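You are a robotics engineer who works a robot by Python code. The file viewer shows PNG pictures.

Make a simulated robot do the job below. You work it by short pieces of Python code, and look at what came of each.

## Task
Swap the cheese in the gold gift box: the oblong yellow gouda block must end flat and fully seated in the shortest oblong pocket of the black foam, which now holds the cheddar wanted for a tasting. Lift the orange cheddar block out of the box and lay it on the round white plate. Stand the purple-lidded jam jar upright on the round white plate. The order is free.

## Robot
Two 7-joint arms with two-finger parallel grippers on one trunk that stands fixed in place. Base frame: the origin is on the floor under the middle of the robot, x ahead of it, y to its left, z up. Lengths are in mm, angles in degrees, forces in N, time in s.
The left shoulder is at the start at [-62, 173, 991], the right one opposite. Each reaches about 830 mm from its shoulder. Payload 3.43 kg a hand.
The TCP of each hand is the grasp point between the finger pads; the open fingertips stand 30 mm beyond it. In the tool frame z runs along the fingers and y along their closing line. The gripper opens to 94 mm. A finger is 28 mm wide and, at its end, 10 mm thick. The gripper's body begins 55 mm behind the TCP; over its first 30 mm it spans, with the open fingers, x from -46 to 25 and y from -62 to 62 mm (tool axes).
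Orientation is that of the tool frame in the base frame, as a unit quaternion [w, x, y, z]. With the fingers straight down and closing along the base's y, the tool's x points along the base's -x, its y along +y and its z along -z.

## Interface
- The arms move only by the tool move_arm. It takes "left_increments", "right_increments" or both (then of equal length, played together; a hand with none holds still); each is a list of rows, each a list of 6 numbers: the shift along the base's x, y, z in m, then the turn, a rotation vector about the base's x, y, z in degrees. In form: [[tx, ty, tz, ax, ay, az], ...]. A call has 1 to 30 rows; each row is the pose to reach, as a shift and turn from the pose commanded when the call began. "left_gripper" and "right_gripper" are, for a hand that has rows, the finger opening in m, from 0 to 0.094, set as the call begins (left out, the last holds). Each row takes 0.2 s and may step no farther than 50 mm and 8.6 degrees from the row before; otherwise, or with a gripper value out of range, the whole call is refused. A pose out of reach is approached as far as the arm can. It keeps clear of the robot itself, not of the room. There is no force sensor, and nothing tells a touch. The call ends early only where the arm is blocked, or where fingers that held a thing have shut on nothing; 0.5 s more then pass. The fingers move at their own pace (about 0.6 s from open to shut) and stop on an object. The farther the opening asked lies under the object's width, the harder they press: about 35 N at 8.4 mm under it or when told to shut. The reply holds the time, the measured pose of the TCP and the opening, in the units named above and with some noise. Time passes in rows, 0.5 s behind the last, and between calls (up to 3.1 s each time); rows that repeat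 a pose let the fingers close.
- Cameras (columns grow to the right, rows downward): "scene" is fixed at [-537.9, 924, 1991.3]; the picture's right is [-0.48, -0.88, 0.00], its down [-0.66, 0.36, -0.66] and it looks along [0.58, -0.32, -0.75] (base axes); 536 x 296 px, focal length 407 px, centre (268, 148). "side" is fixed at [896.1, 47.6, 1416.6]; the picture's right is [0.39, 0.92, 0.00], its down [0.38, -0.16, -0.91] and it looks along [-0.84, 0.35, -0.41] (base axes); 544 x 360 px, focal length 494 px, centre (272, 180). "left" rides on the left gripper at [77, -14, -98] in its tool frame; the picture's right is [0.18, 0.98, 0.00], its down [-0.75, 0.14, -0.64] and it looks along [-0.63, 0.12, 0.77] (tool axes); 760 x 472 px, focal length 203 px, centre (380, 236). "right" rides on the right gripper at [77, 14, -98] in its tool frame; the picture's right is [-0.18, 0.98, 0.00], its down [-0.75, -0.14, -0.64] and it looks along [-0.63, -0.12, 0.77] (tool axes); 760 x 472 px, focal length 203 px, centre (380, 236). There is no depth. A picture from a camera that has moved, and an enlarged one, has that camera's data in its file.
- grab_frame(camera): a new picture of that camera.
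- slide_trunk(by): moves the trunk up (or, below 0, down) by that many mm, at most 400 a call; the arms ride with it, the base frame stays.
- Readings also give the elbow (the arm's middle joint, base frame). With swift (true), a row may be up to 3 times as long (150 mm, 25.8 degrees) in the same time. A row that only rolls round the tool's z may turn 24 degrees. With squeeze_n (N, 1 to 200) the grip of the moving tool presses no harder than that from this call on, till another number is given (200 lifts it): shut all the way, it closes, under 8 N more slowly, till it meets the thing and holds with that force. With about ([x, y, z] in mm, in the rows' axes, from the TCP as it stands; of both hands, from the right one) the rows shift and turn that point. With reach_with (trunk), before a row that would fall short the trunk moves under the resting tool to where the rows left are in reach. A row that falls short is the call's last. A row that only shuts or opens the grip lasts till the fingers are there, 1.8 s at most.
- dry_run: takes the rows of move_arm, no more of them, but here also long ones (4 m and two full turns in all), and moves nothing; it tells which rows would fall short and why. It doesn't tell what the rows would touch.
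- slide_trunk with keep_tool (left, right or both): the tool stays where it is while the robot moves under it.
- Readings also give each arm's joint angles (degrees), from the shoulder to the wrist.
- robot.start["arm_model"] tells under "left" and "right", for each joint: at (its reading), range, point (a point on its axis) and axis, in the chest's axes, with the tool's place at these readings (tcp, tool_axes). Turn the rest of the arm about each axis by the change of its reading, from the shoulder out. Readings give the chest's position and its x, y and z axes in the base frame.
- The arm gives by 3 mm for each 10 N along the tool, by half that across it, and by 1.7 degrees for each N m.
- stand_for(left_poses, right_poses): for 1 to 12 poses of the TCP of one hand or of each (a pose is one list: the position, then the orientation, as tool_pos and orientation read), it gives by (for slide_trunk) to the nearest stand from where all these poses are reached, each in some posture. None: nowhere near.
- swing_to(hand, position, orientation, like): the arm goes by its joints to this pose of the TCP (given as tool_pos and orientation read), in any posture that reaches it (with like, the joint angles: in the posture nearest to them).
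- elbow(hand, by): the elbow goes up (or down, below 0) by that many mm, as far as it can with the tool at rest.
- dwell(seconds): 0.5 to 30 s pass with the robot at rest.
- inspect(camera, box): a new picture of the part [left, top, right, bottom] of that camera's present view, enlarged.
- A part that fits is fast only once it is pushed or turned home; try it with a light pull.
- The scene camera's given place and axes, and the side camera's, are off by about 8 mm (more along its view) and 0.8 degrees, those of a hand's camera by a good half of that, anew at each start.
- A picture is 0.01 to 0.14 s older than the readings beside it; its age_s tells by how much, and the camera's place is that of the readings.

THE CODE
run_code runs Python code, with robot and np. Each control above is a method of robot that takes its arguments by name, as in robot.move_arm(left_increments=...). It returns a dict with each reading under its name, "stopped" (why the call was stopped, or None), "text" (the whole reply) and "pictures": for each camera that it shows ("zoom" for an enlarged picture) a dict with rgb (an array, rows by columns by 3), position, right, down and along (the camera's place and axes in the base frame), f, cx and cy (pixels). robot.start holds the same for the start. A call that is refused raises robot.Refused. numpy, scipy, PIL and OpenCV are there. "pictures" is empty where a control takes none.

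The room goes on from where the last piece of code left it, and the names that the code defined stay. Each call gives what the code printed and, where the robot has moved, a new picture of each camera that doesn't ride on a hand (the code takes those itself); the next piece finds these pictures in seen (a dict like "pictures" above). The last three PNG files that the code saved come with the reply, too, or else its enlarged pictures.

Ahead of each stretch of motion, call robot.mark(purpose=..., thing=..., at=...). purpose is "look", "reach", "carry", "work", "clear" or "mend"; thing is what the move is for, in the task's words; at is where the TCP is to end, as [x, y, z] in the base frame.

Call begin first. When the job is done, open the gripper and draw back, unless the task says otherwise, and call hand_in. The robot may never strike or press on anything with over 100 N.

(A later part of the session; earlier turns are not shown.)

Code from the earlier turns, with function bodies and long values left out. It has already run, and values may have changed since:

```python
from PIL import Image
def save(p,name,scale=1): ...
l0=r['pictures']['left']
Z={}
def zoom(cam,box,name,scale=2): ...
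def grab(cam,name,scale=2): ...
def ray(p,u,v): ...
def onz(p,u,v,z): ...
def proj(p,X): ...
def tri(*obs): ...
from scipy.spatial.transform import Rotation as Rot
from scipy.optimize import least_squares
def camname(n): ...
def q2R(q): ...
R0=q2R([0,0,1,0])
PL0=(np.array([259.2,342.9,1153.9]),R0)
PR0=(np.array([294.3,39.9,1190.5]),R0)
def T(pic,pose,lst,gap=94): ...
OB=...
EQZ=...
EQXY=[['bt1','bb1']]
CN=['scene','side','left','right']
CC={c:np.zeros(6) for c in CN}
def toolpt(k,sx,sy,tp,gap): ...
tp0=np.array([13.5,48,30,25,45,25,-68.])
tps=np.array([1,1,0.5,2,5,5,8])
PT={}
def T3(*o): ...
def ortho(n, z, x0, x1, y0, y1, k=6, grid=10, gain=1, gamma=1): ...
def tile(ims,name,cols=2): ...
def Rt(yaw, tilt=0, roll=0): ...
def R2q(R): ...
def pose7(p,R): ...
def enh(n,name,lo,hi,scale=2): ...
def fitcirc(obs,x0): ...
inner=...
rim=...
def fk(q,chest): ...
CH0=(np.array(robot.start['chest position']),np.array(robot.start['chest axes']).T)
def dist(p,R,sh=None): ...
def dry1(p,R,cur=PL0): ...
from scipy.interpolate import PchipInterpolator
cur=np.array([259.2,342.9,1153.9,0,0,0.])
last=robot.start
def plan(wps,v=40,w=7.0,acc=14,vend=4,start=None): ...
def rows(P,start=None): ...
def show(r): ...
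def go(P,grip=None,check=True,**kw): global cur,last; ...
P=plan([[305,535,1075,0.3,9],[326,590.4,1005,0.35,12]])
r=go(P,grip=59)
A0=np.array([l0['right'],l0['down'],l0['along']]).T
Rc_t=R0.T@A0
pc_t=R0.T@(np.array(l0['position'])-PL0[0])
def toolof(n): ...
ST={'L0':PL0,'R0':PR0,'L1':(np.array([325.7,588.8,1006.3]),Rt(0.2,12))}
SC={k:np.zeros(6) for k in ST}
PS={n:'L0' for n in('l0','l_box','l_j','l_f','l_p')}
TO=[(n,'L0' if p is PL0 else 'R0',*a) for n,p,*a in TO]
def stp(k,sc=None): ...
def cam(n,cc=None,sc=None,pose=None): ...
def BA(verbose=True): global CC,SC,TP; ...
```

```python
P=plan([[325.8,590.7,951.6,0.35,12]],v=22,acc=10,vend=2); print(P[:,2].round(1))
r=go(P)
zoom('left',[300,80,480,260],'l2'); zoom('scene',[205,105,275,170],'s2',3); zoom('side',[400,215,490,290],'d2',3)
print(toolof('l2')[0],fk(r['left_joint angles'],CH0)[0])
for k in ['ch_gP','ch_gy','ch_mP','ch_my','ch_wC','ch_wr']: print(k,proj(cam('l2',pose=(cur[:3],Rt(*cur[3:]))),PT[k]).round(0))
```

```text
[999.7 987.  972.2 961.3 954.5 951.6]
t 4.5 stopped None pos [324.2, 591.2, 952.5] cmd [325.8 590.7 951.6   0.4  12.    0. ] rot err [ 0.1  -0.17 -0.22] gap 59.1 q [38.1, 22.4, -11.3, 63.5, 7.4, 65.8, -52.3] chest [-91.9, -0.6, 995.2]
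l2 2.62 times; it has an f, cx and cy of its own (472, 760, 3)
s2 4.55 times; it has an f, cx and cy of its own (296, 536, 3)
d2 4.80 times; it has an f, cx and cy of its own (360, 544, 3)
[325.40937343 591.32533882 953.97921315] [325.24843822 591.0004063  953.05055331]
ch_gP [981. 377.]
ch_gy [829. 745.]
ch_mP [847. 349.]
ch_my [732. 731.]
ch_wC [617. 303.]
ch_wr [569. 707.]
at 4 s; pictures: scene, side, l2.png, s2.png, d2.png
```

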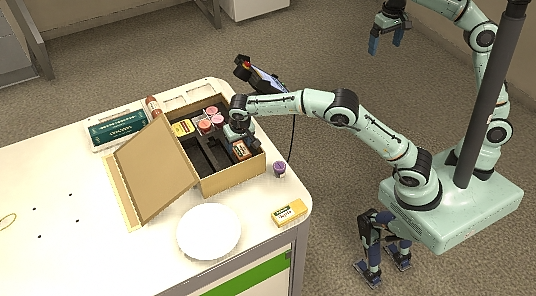

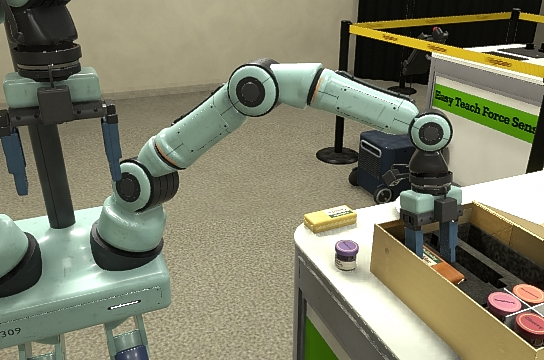

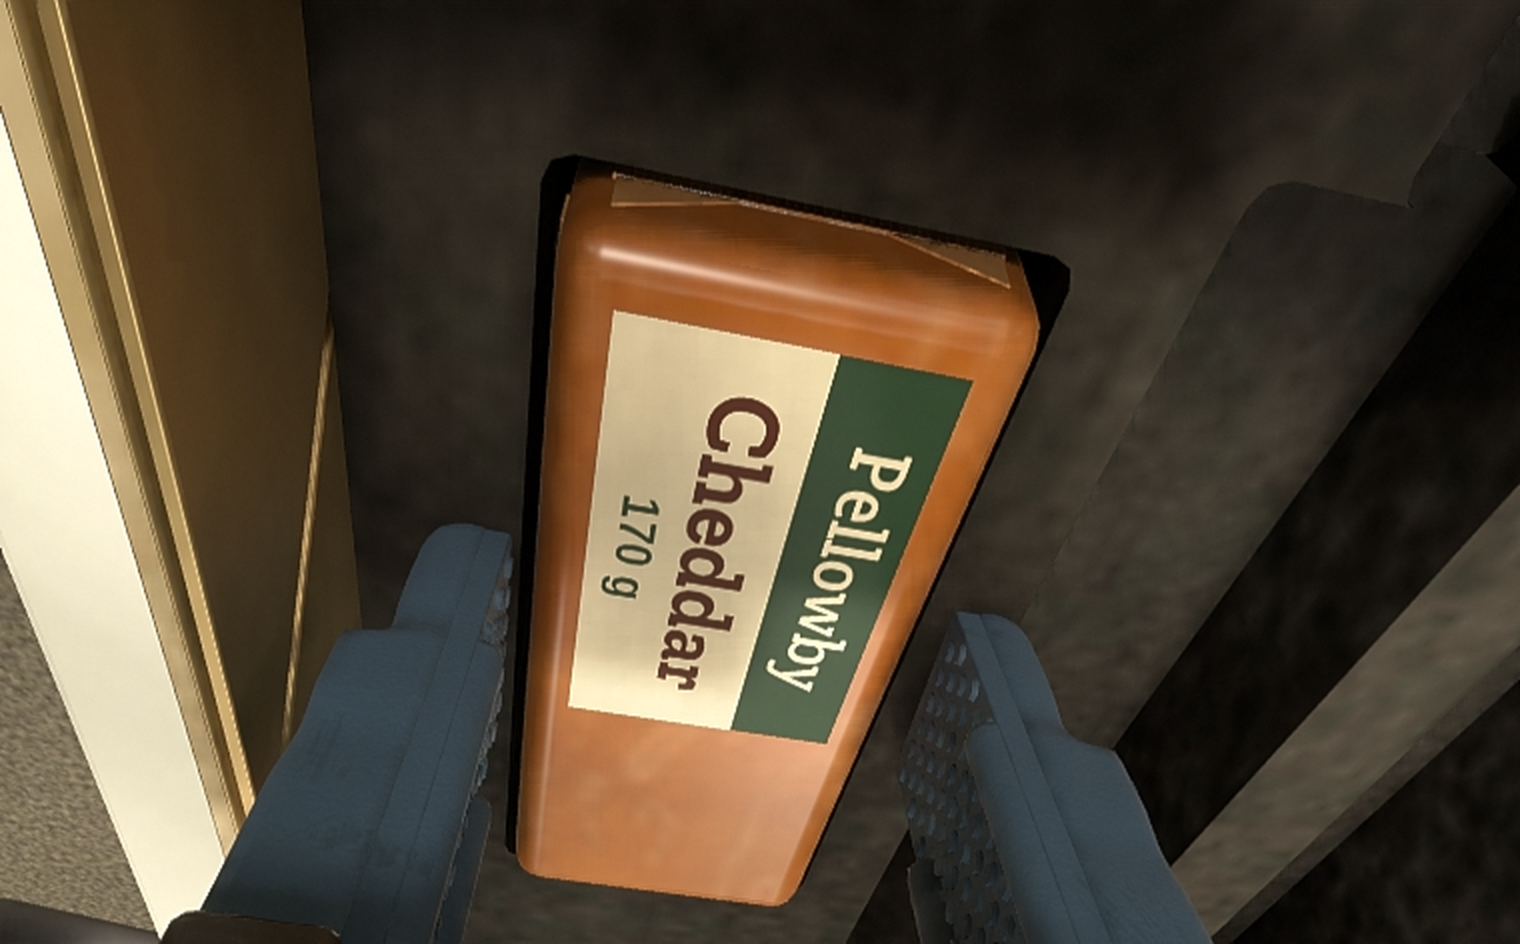

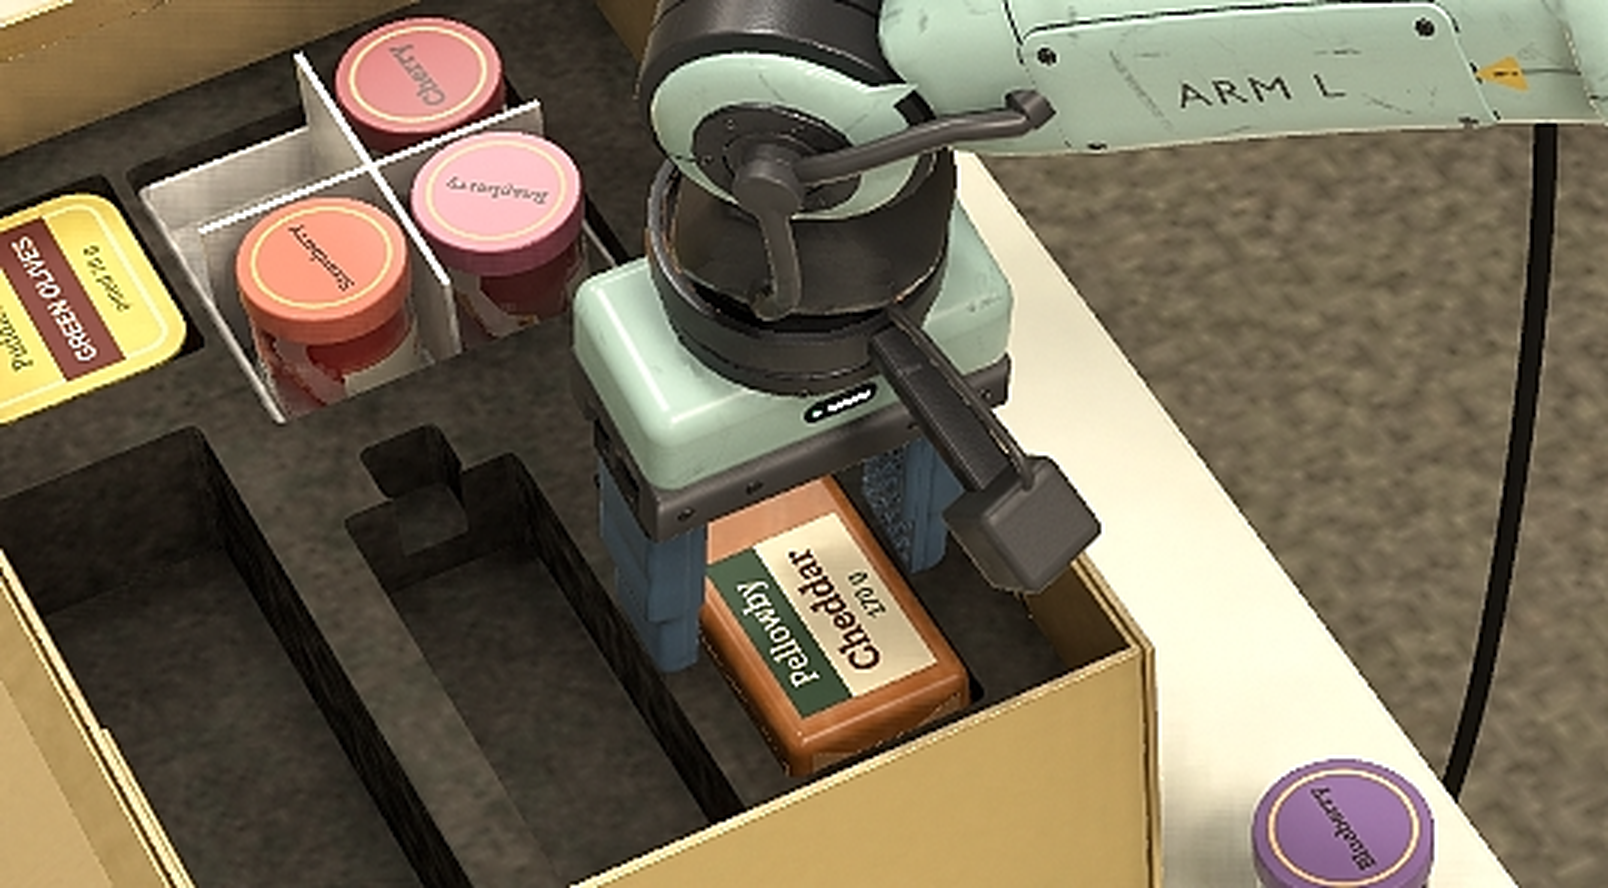

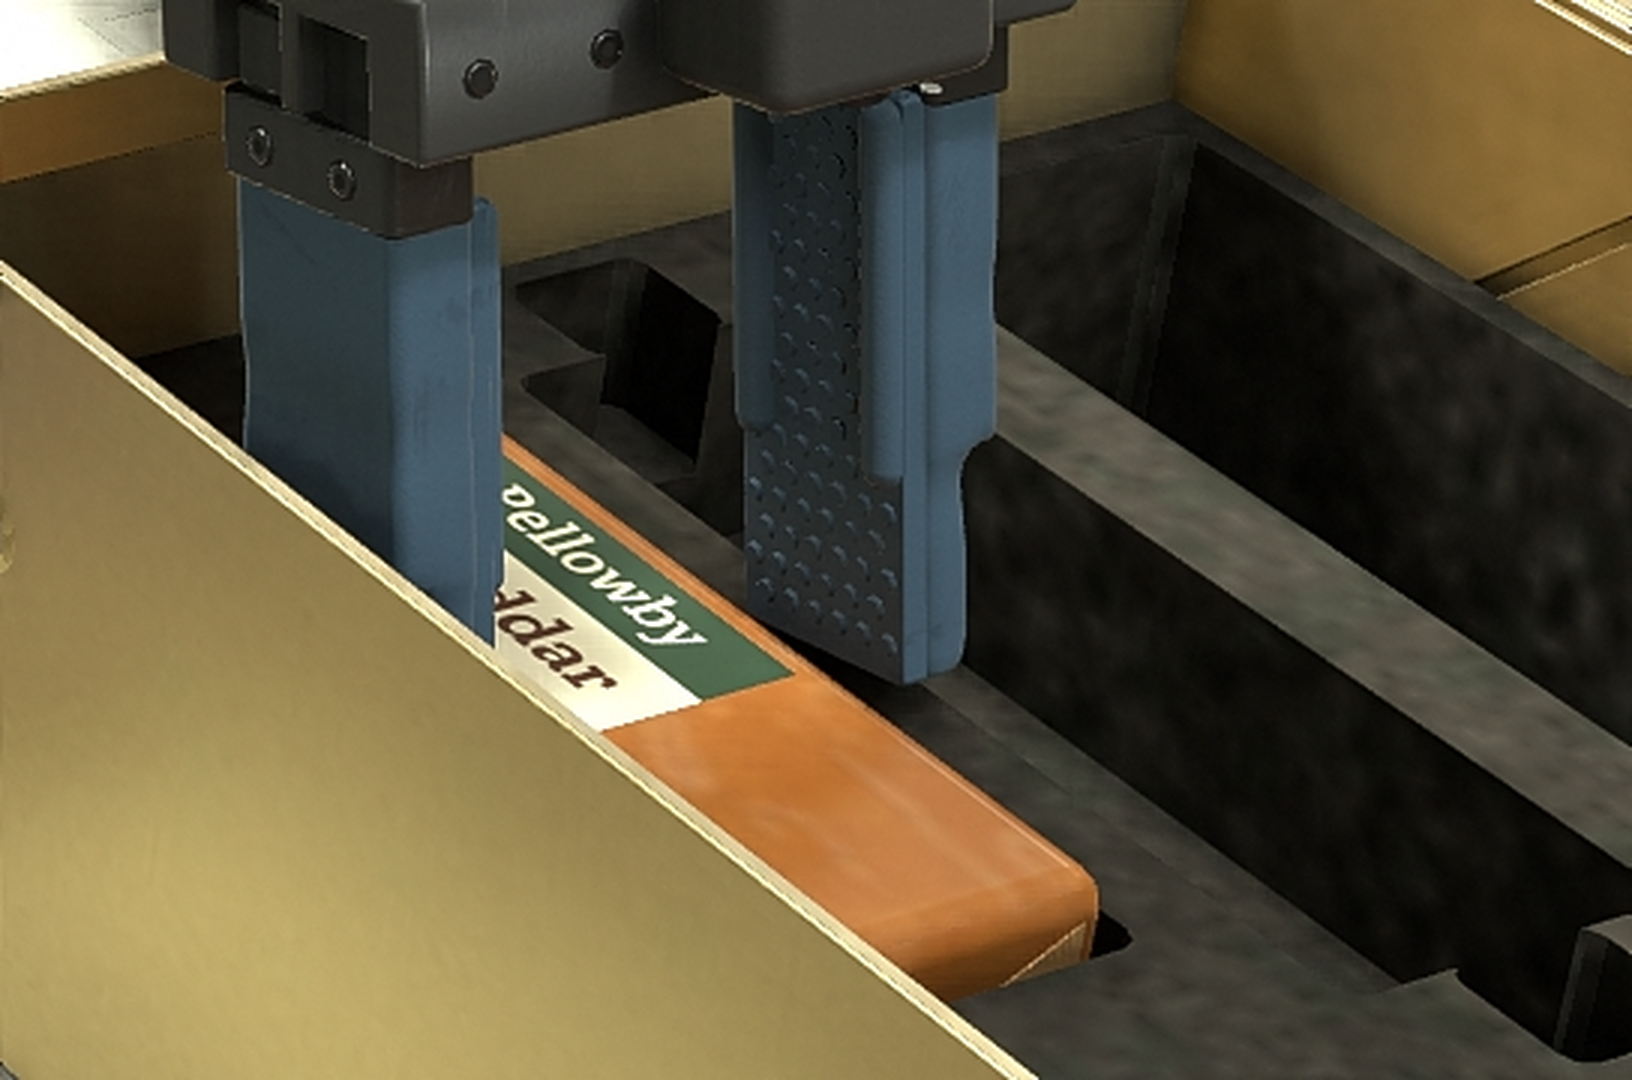

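```python
LK=['gP','gy','mP','my','wC','wr']
def fitpose(n,obs,nom,extra=[],gap=59):
    def res(x):
        ps=(nom[0]+x[:3],Rot.from_rotvec(np.radians(x[3:])).as_matrix()@nom[1]); c=cam(n,pose=ps)
        r=[(proj(c,X)-uv)/2 for X,uv in obs]+[(proj(cam(m),ps[0]+ps[1]@toolpt(k,sx,sy,TP,gap))-[u,v])/3 for m,k,sx,sy,u,v in extra]
        return np.concatenate(r+[x/np.array([2,2,2,.2,.2,.2])])
    s=least_squares(res,np.zeros(6));x=s.x;print('pose',(nom[0]+x[:3]).round(1),x.round(2),round(s.cost,1))
    return nom[0]+x[:3],Rot.from_rotvec(np.radians(x[3:])).as_matrix()@nom[1]
ps2=fitpose('l2',[(PT['ch_'+k],np.array(uv)) for k,uv in zip(LK,[(973,381),(826,744),(841,355),(730,730),(614,310),(568,707)])],(cur[:3].copy(),Rt(*cur[3:])),
  [('d2','t',-1,1,902,685),('d2','a',-1,-1,480,77),('d2','b',-1,-1,606,47),('s2','a',1,1,685,513),('s2','b',1,1,754,486)])
print('lowest corner',(ps2[0]+ps2[1]@[13.7,30,30]).round(1))
assert 919<(ps2[0]+ps2[1]@[13.7,30,30])[2]<921.5
r=go(np.array([cur]),grip=0,squeeze_n=25,check=False)
assert 44<r['left_finger_gap']<53
robot.mark(purpose='carry',thing='orange cheddar block',at=[117,781,923])
r=go(plan([[325.8,589.7,975,0.35,12],[324,590,1000,0.35,12]],v=20,acc=6,vend=10))
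zoom('left',[300,80,480,260],'l3'); zoom('side',[390,180,500,290],'d3',3)
```

```text
pose [324.5 590.7 952.9] [-1.32  0.02  1.31  0.09  0.04 -0.12] 2.2
lowest corner [317.2 620.7 920.8]
t 5.7 stopped None pos [325.1, 590.2, 953.3] cmd [325.8 590.7 951.6   0.4  12.    0. ] rot err [ 0.09 -0.29 -0.11] gap 50.8 q [38.2, 22.3, -11.2, 63.8, 7.5, 65.7, -52.4] chest [-91.7, -0.7, 995.2]
t 7.3 stopped None pos [324.2, 590.4, 999.6] cmd [ 324.   590.  1000.     0.4   12.     0. ] rot err [ 0.19 -0.29  0.02] gap 50.8 q [37.5, 20.8, -11.4, 57.3, 6.7, 73.5, -51.0] chest [-91.7, -0.3, 995.2]
l3 2.62 times; it has an f, cx and cy of its own (472, 760, 3)
d3 3.27 times; it has an f, cx and cy of its own (360, 544, 3)
at 7 s; pictures: scene, side, l3.png, d3.png
```

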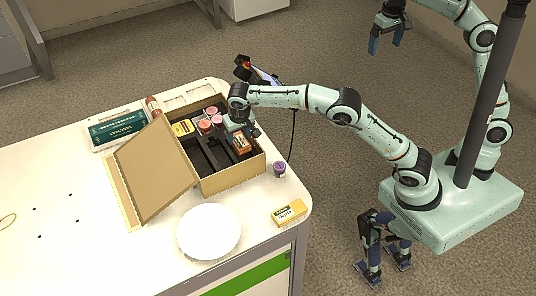

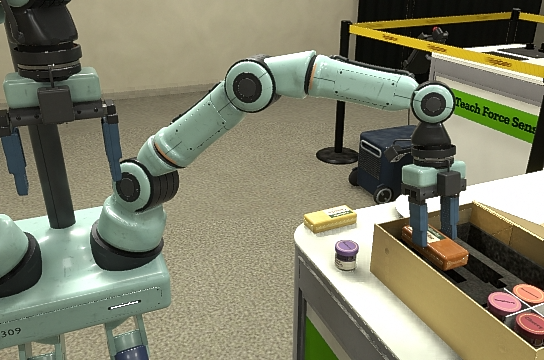

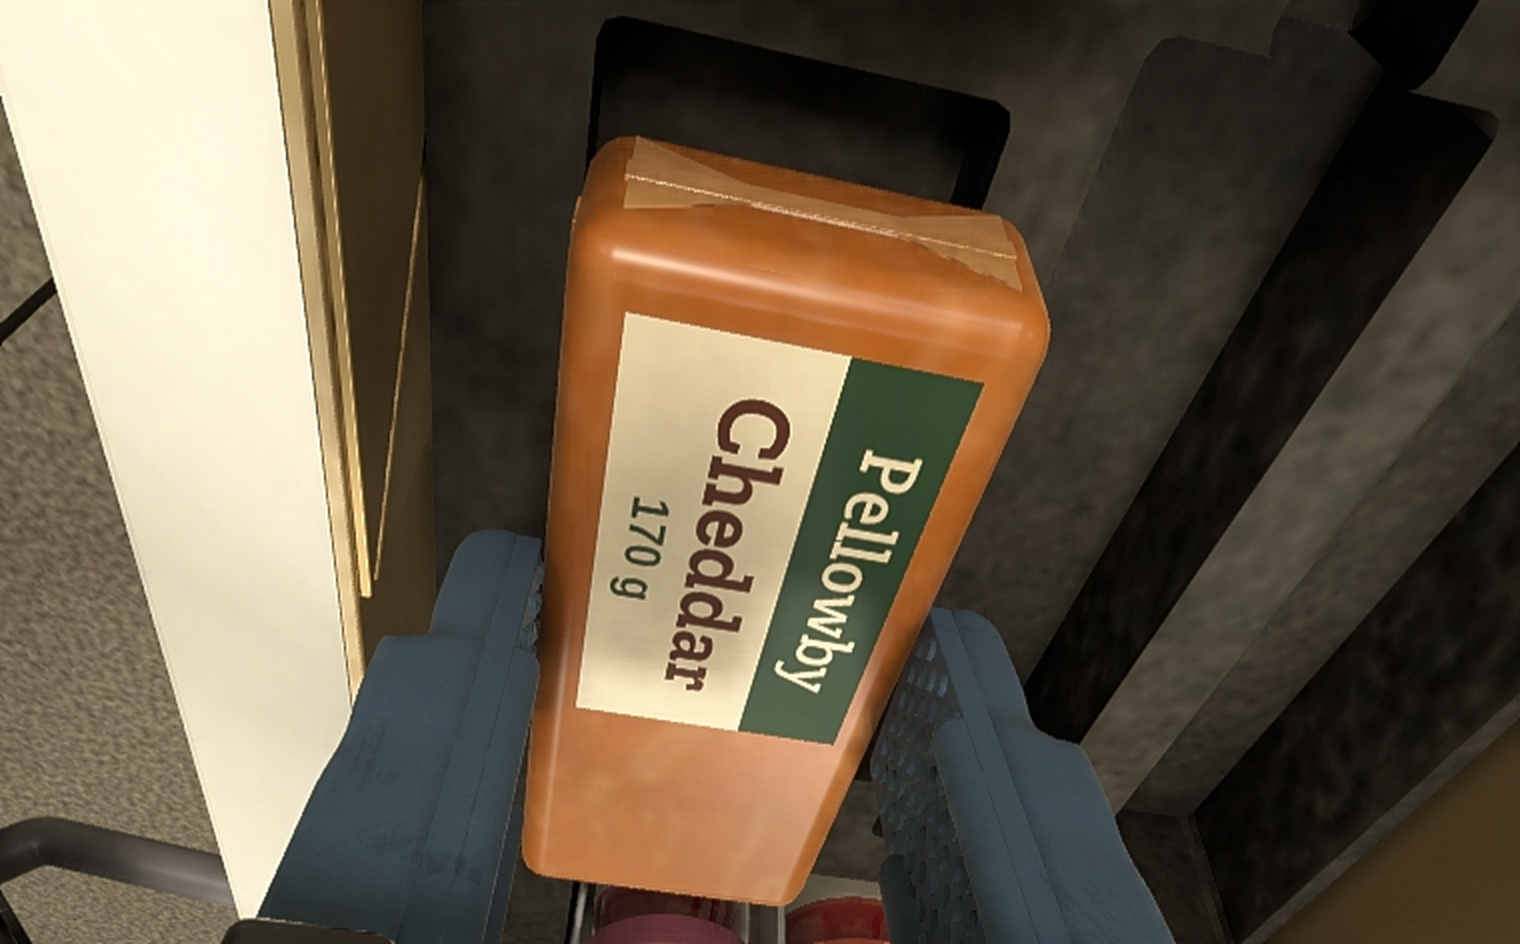

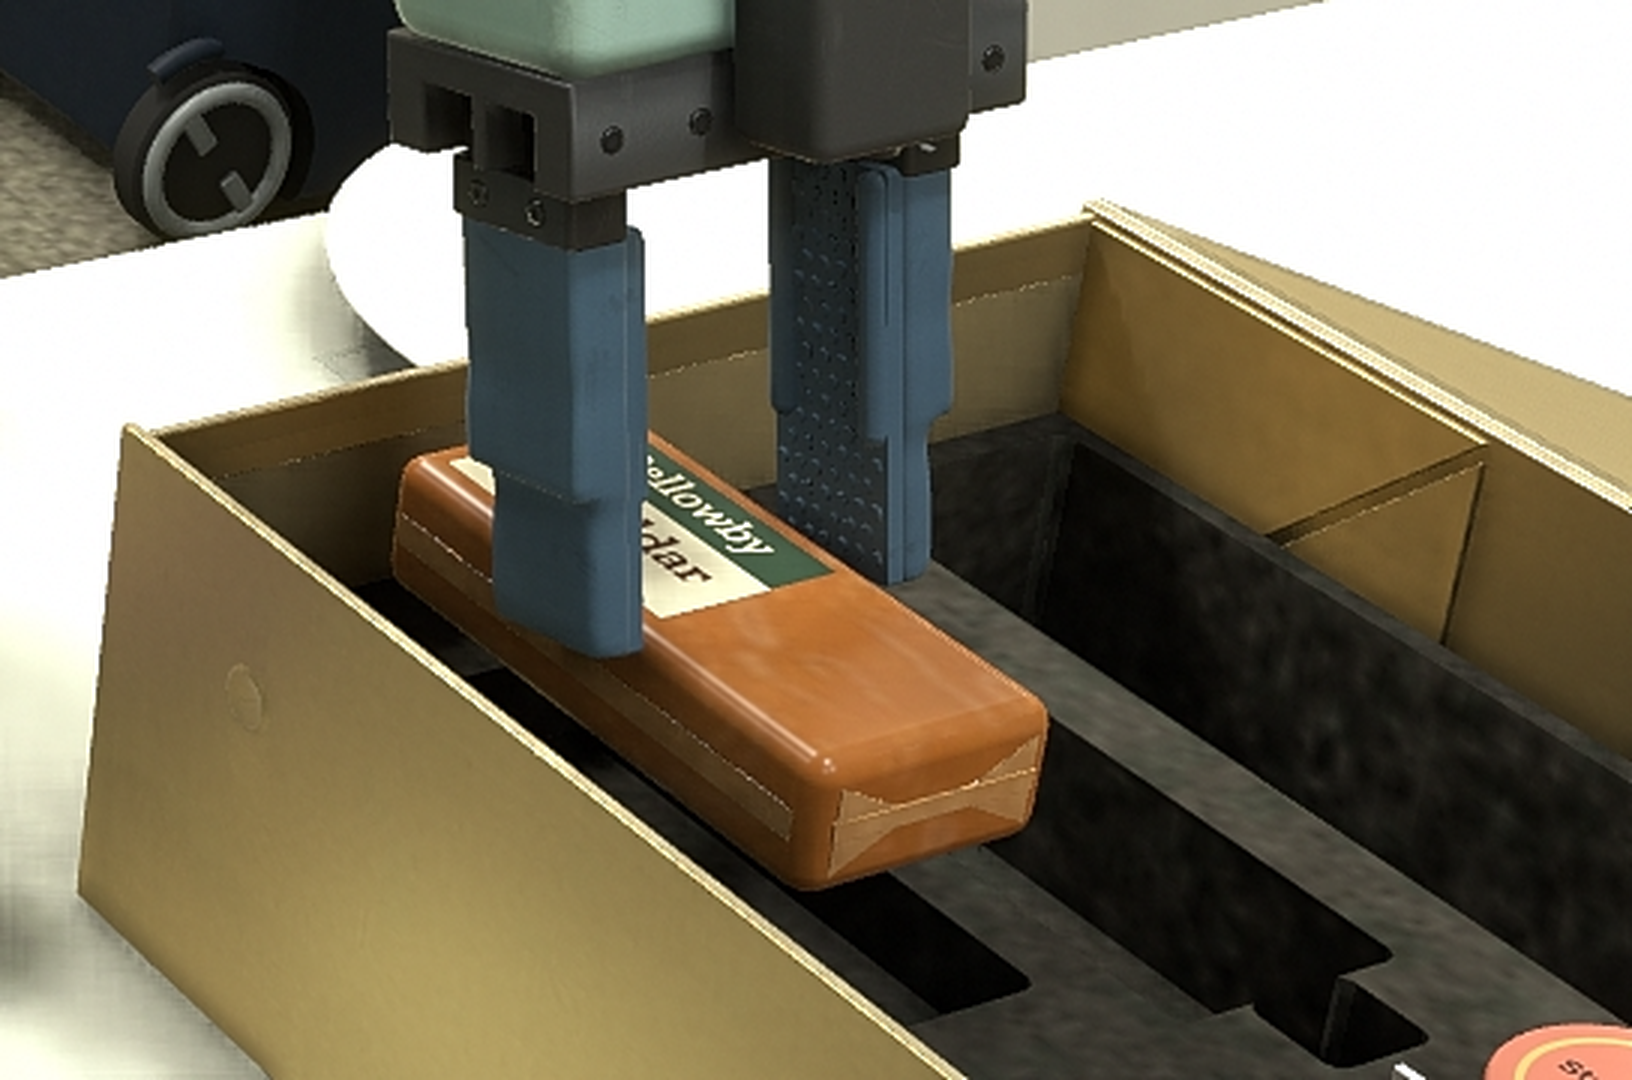

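```python
print(fitcirc(inner,[105,806,866,53])[0],fitcirc(rim,[105,806,880,100])[0])
def blockpts(c,Rb,L=111.5,W=50.5,H=27.5):
    g=np.array([[x,y,z] for x in np.linspace(-L/2,L/2,23) for y in np.linspace(-W/2,W/2,9) for z in(0,-H)]); return c+g@Rb.T
B_t=(blockpts(np.array([330.6,590.7,928.3]),np.eye(3))-ps2[0])@ps2[1]
def boxd(X,lo,hi): return np.linalg.norm(np.maximum(0,np.maximum(np.array(lo)-X,X-np.array(hi))),axis=1).min()
def wall(X): return min(boxd(X,[229,535,860],[235,770,965.5]),boxd(X,[229,535,860],[584,541,965.5]),boxd(X,[229,765,860],[584,1000,967]))
def audit(P,Bt):
    Q=np.vstack([cur,P]);out=[]
    for a,b in zip(Q[:-1],Q[1:]):
        d=min(wall((m:=a+(b-a)*s)[:3]+Bt@Rt(*m[3:]).T) for s in(.33,.66,1))
        print(b.round(1),'wall',round(d),'reach',round(dist(b[:3],Rt(*b[3:])))); out.append((d,dist(b[:3],Rt(*b[3:]))))
    return np.array(out)
P=plan([[310,596,1029,3,12],[255,630,1040,18,12],[160,695,1026,42,12,-1],[122,760,965,51,12,-2.3],[115,783,932,52,12,-2.5],[115,783,920.8,52,12,-2.5]],v=34,acc=8,vend=2)
a=audit(P,B_t); assert a[:,0].min()>11 and a[:,1].max()<620
r=go(P)
zoom('left',[300,80,480,260],'l4'); zoom('scene',[165,185,255,268],'s4',3); zoom('side',[385,150,485,230],'d4',3)
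print(toolof('l4')[0],fk(r['left_joint angles'],CH0)[0])
```

```text
[103.1 802.9 867.1  53.4] [103.5 804.  881.   99.1]
[ 322.3  590.5 1005.5    0.6   12.     0. ] wall 24 reach 581
[ 317.7  592.4 1018.1    1.4   12.     0. ] wall 24 reach 584
[ 304.2  599.  1031.7    4.3   12.     0. ] wall 23 reach 585
[ 282.5  612.2 1037.5   10.3   12.     0. ] wall 18 reach 582
[ 258.2  627.9 1040.    17.1   12.     0. ] wall 21 reach 580
[ 231.9  644.1 1039.1   24.    12.    -0.1] wall 21 reach 577
[ 204.9  660.2 1036.2   30.9   12.    -0.3] wall 18 reach 575
[ 177.9  678.6 1031.3   37.6   12.    -0.7] wall 14 reach 576
[ 154.9  701.2 1023.3   43.2   12.    -1.1] wall 9 reach 583
[ 139.7  723.6 1005.7   47.    12.    -1.6] wall 16 reach 591
[129.8 741.9 986.2  49.4  12.   -2. ] wall 31 reach 597
[123.1 757.  968.5  50.8  12.   -2.3] wall 40 reach 603
[118.6 770.2 954.2  51.5  12.   -2.4] wall 47 reach 610
[115.8 779.9 942.2  51.9  12.   -2.5] wall 51 reach 616
[115.  783.  931.2  52.   12.   -2.5] wall 53 reach 616
[115.  783.  923.9  52.   12.   -2.5] wall 54 reach 614
[115.  783.  920.8  52.   12.   -2.5] wall 54 reach 614
Traceback (most recent call last):
  File "code16", line 15, in <module>
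    a=audit(P,B_t); assert a[:,0].min()>11 and a[:,1].max()<620
                           ^^^^^^^^^^^^^^^^^^^^^^^^^^^^^^^^^^^^
AssertionError
at 7 s; pictures: none, as the robot has not moved
```

```python
robot.mark(purpose='carry',thing='orange cheddar block',at=[114.5,782,921])
P=plan([[310,596,1030,3,12],[250,628,1043,18,12],[152,692,1032,42,12,-1],[120,758,968,51,12,-2.3],[114.5,782,932,52,12,-2.5],[114.5,782,920.2,52,12,-2.5]],v=34,acc=8,vend=2)
a=audit(P,B_t); assert a[:,0].min()>11 and a[:,1].max()<620
r=go(P)
zoom('left',[300,80,480,260],'l4'); zoom('scene',[165,185,255,268],'s4',3); zoom('side',[385,150,485,230],'d4',3)
print(toolof('l4')[0],fk(r['left_joint angles'],CH0)[0])
```

```text
[ 322.5  590.6 1005.7    0.6   12.     0. ] wall 24 reach 581
[ 318.   592.4 1018.5    1.4   12.     0. ] wall 24 reach 584
[ 304.4  598.6 1032.9    4.2   12.     0. ] wall 24 reach 585
[ 280.3  611.1 1039.9   10.2   12.     0. ] wall 20 reach 581
[ 253.4  626.  1043.    17.2   12.     0. ] wall 23 reach 577
[ 225.1  641.8 1042.3   24.1   12.    -0.1] wall 25 reach 574
[ 196.4  657.8 1040.    31.    12.    -0.3] wall 22 reach 572
[ 168.5  676.1 1036.1   37.8   12.    -0.7] wall 19 reach 573
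[ 146.4  699.8 1028.6   43.5   12.    -1.1] wall 17 reach 581
[ 133.5  722.9 1009.3   47.3   12.    -1.7] wall 25 reach 589
[125.6 741.4 988.5  49.6  12.   -2. ] wall 36 reach 596
[120.4 756.6 969.8  50.9  12.   -2.3] wall 44 reach 603
[117.  769.9 954.8  51.6  12.   -2.4] wall 49 reach 610
[115.  779.3 942.1  51.9  12.   -2.5] wall 52 reach 615
[114.5 782.  930.8  52.   12.   -2.5] wall 54 reach 615
[114.5 782.  923.3  52.   12.   -2.5] wall 54 reach 613
[114.5 782.  920.2  52.   12.   -2.5] wall 54 reach 612
t 11.1 stopped None pos [114.9, 782.0, 921.5] cmd [114.5 782.  920.2  52.   12.   -2.5] rot err [ 0.27  0.19 -0.17] gap 50.8 q [68.5, 39.5, -21.4, 36.4, 28.1, 75.3, -32.5] chest [-91.8, -0.4, 995.2]
l4 2.62 times; it has an f, cx and cy of its own (472, 760, 3)
s4 3.57 times; it has an f, cx and cy of its own (296, 536, 3)
d4 4.50 times; it has an f, cx and cy of its own (360, 544, 3)
[114.13338614 780.2099318  923.66755816] [114.46786473 781.67013285 921.82269312]
at 11 s; pictures: scene, side, l4.png, s4.png, d4.png
```

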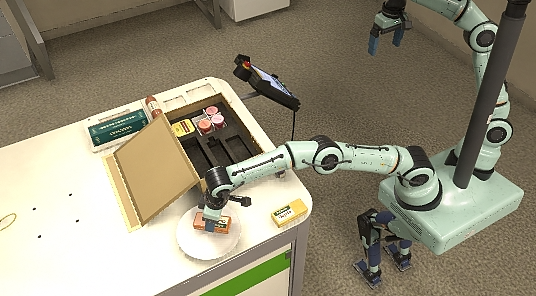

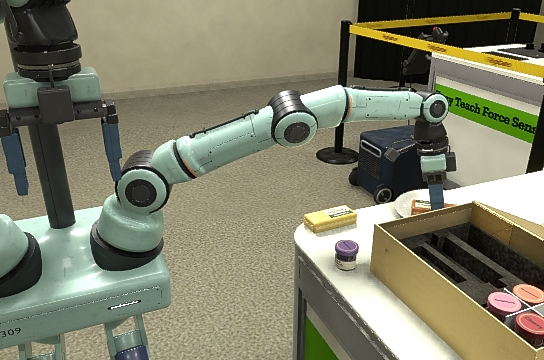

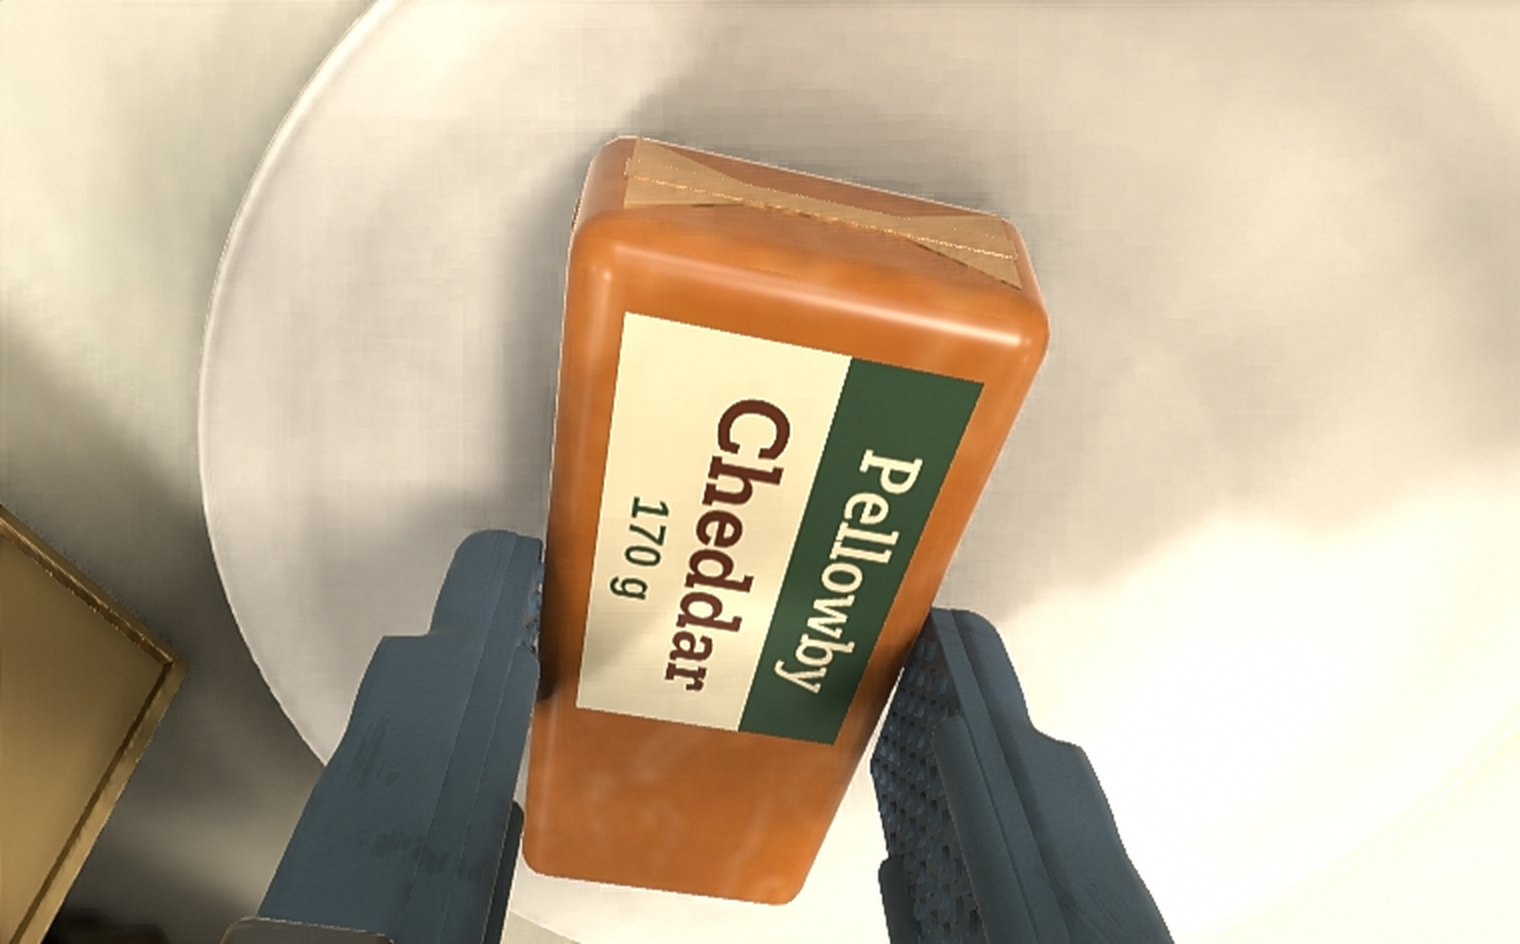

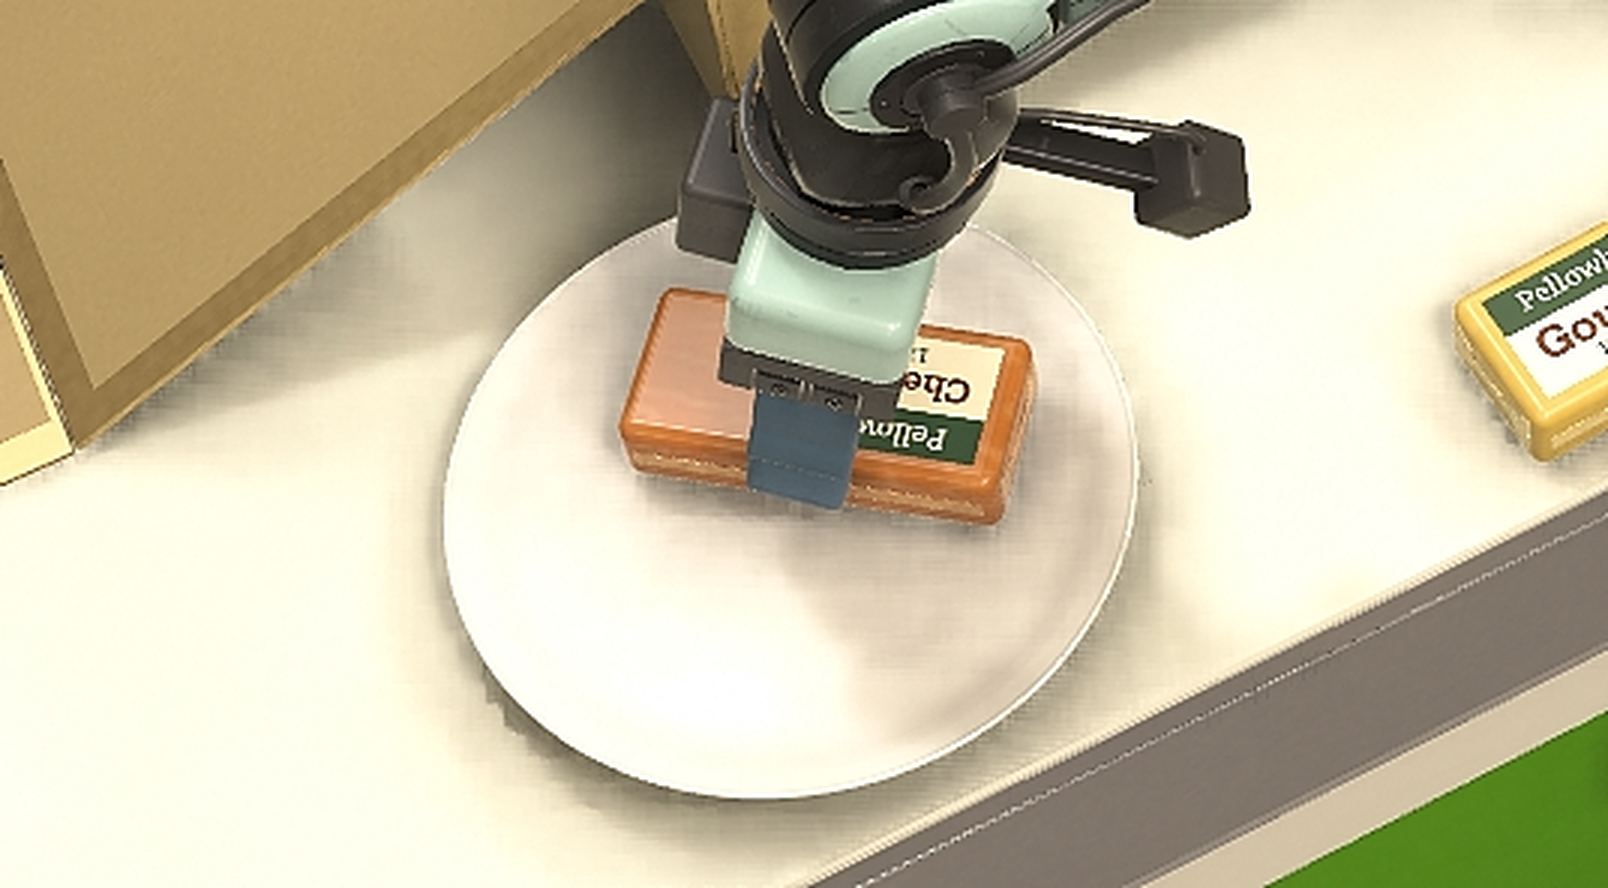

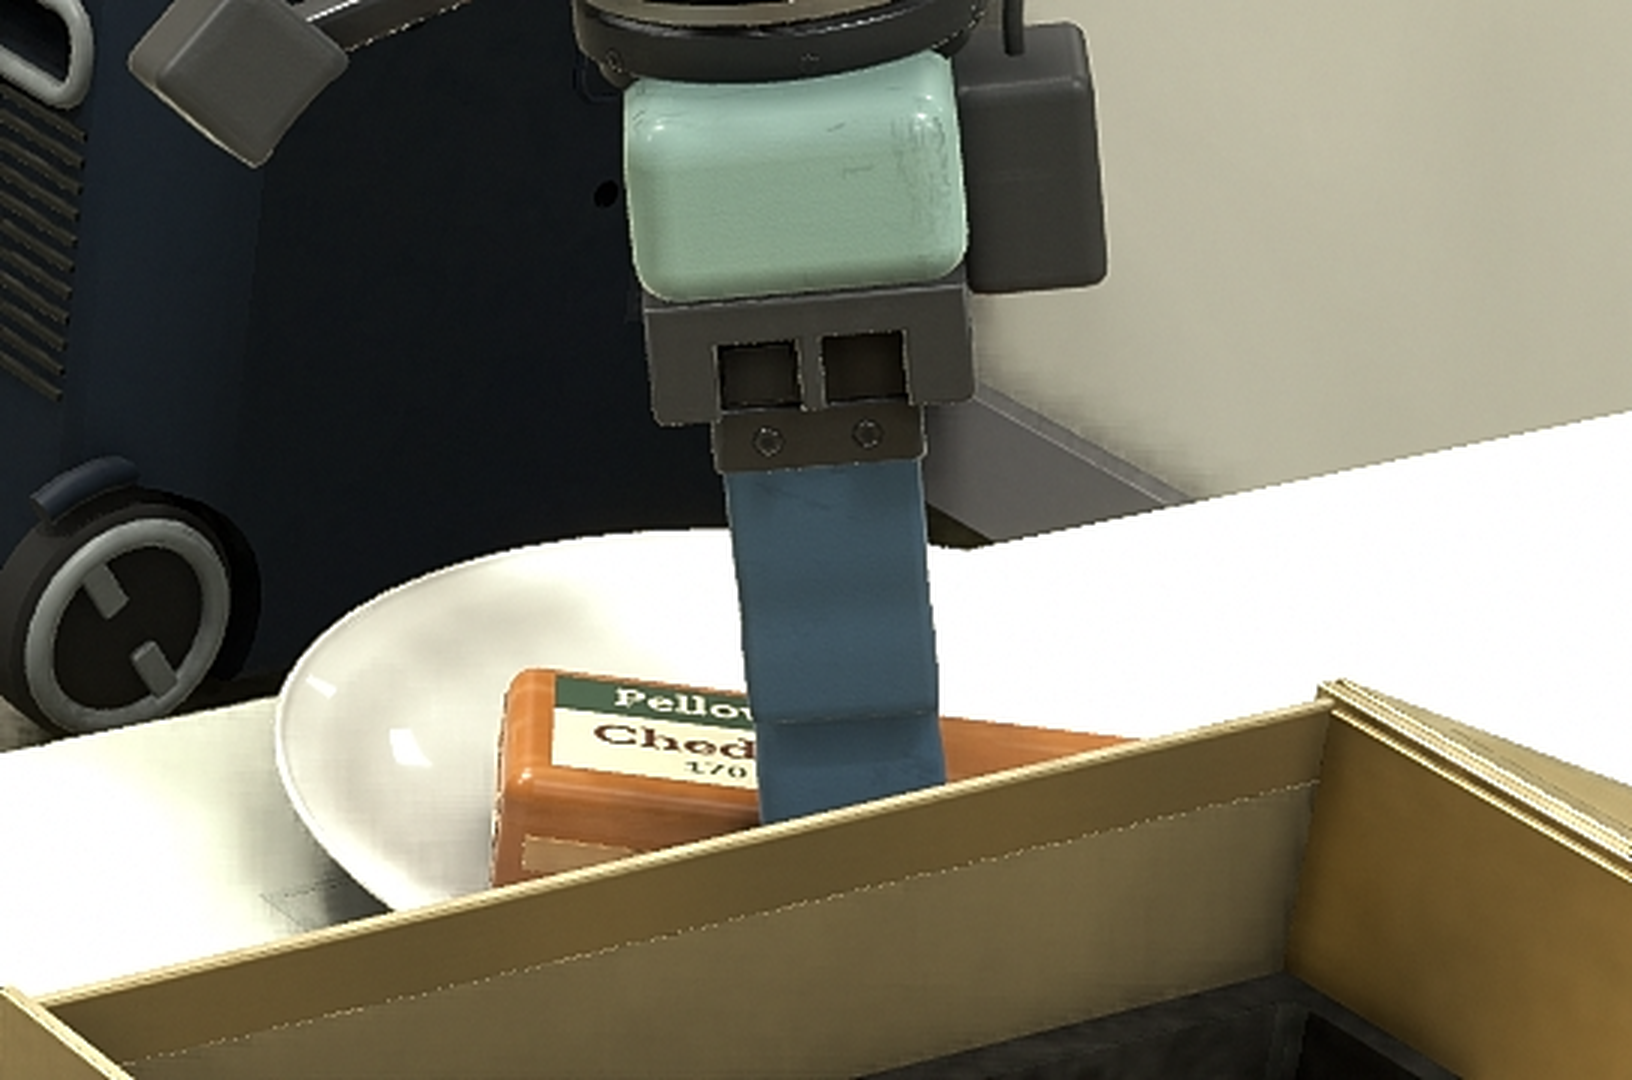

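```python
print(T3(('s4',974,465),('d4',556,675)),T3(('s4',1004,348),('d4',552,765)))
robot.mark(purpose='clear',thing='orange cheddar block',at=[112,750,960])
r=go(np.array([cur]),grip=64,check=False)
zoom('left',[300,80,480,260],'l5'); zoom('scene',[165,185,255,268],'s5',3); zoom('scene',[212,125,262,165],'s5b',3)
zoom('side',[400,225,480,290],'d5b',3)
tile([ortho('s5b',920.1,260,410,545,635,6,gamma=.6),ortho('d5b',920.1,260,410,545,635,6,gamma=.6),ortho('l1y',920.1,260,410,545,635,6,gamma=.6),ortho('l_j',907.5,160,240,460,540,6)],'o1.png')
for n in('l5','s5b','o1'): Image.open(n+'.png').save(n+'.png')
```

```text
(array([ 73.7, 758.6, 897.1]), [0.1, 0.1]) (array([103.5, 735. , 898.6]), [0.2, 0.2])
t 11.7 stopped None pos [113.9, 782.4, 918.9] cmd [114.5 782.  920.2  52.   12.   -2.5] rot err [ 0.03 -0.19  0.15] gap 63.6 q [68.7, 39.7, -21.2, 36.5, 28.4, 75.3, -32.2] chest [-91.8, -0.3, 995.2]
l5 2.62 times; it has an f, cx and cy of its own (472, 760, 3)
s5 3.57 times; it has an f, cx and cy of its own (296, 536, 3)
s5b 7.40 times; it has an f, cx and cy of its own (296, 536, 3)
d5b 5.54 times; it has an f, cx and cy of its own (360, 544, 3)
at 12 s; pictures: scene, side, l5.png, s5b.png, o1.png
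```

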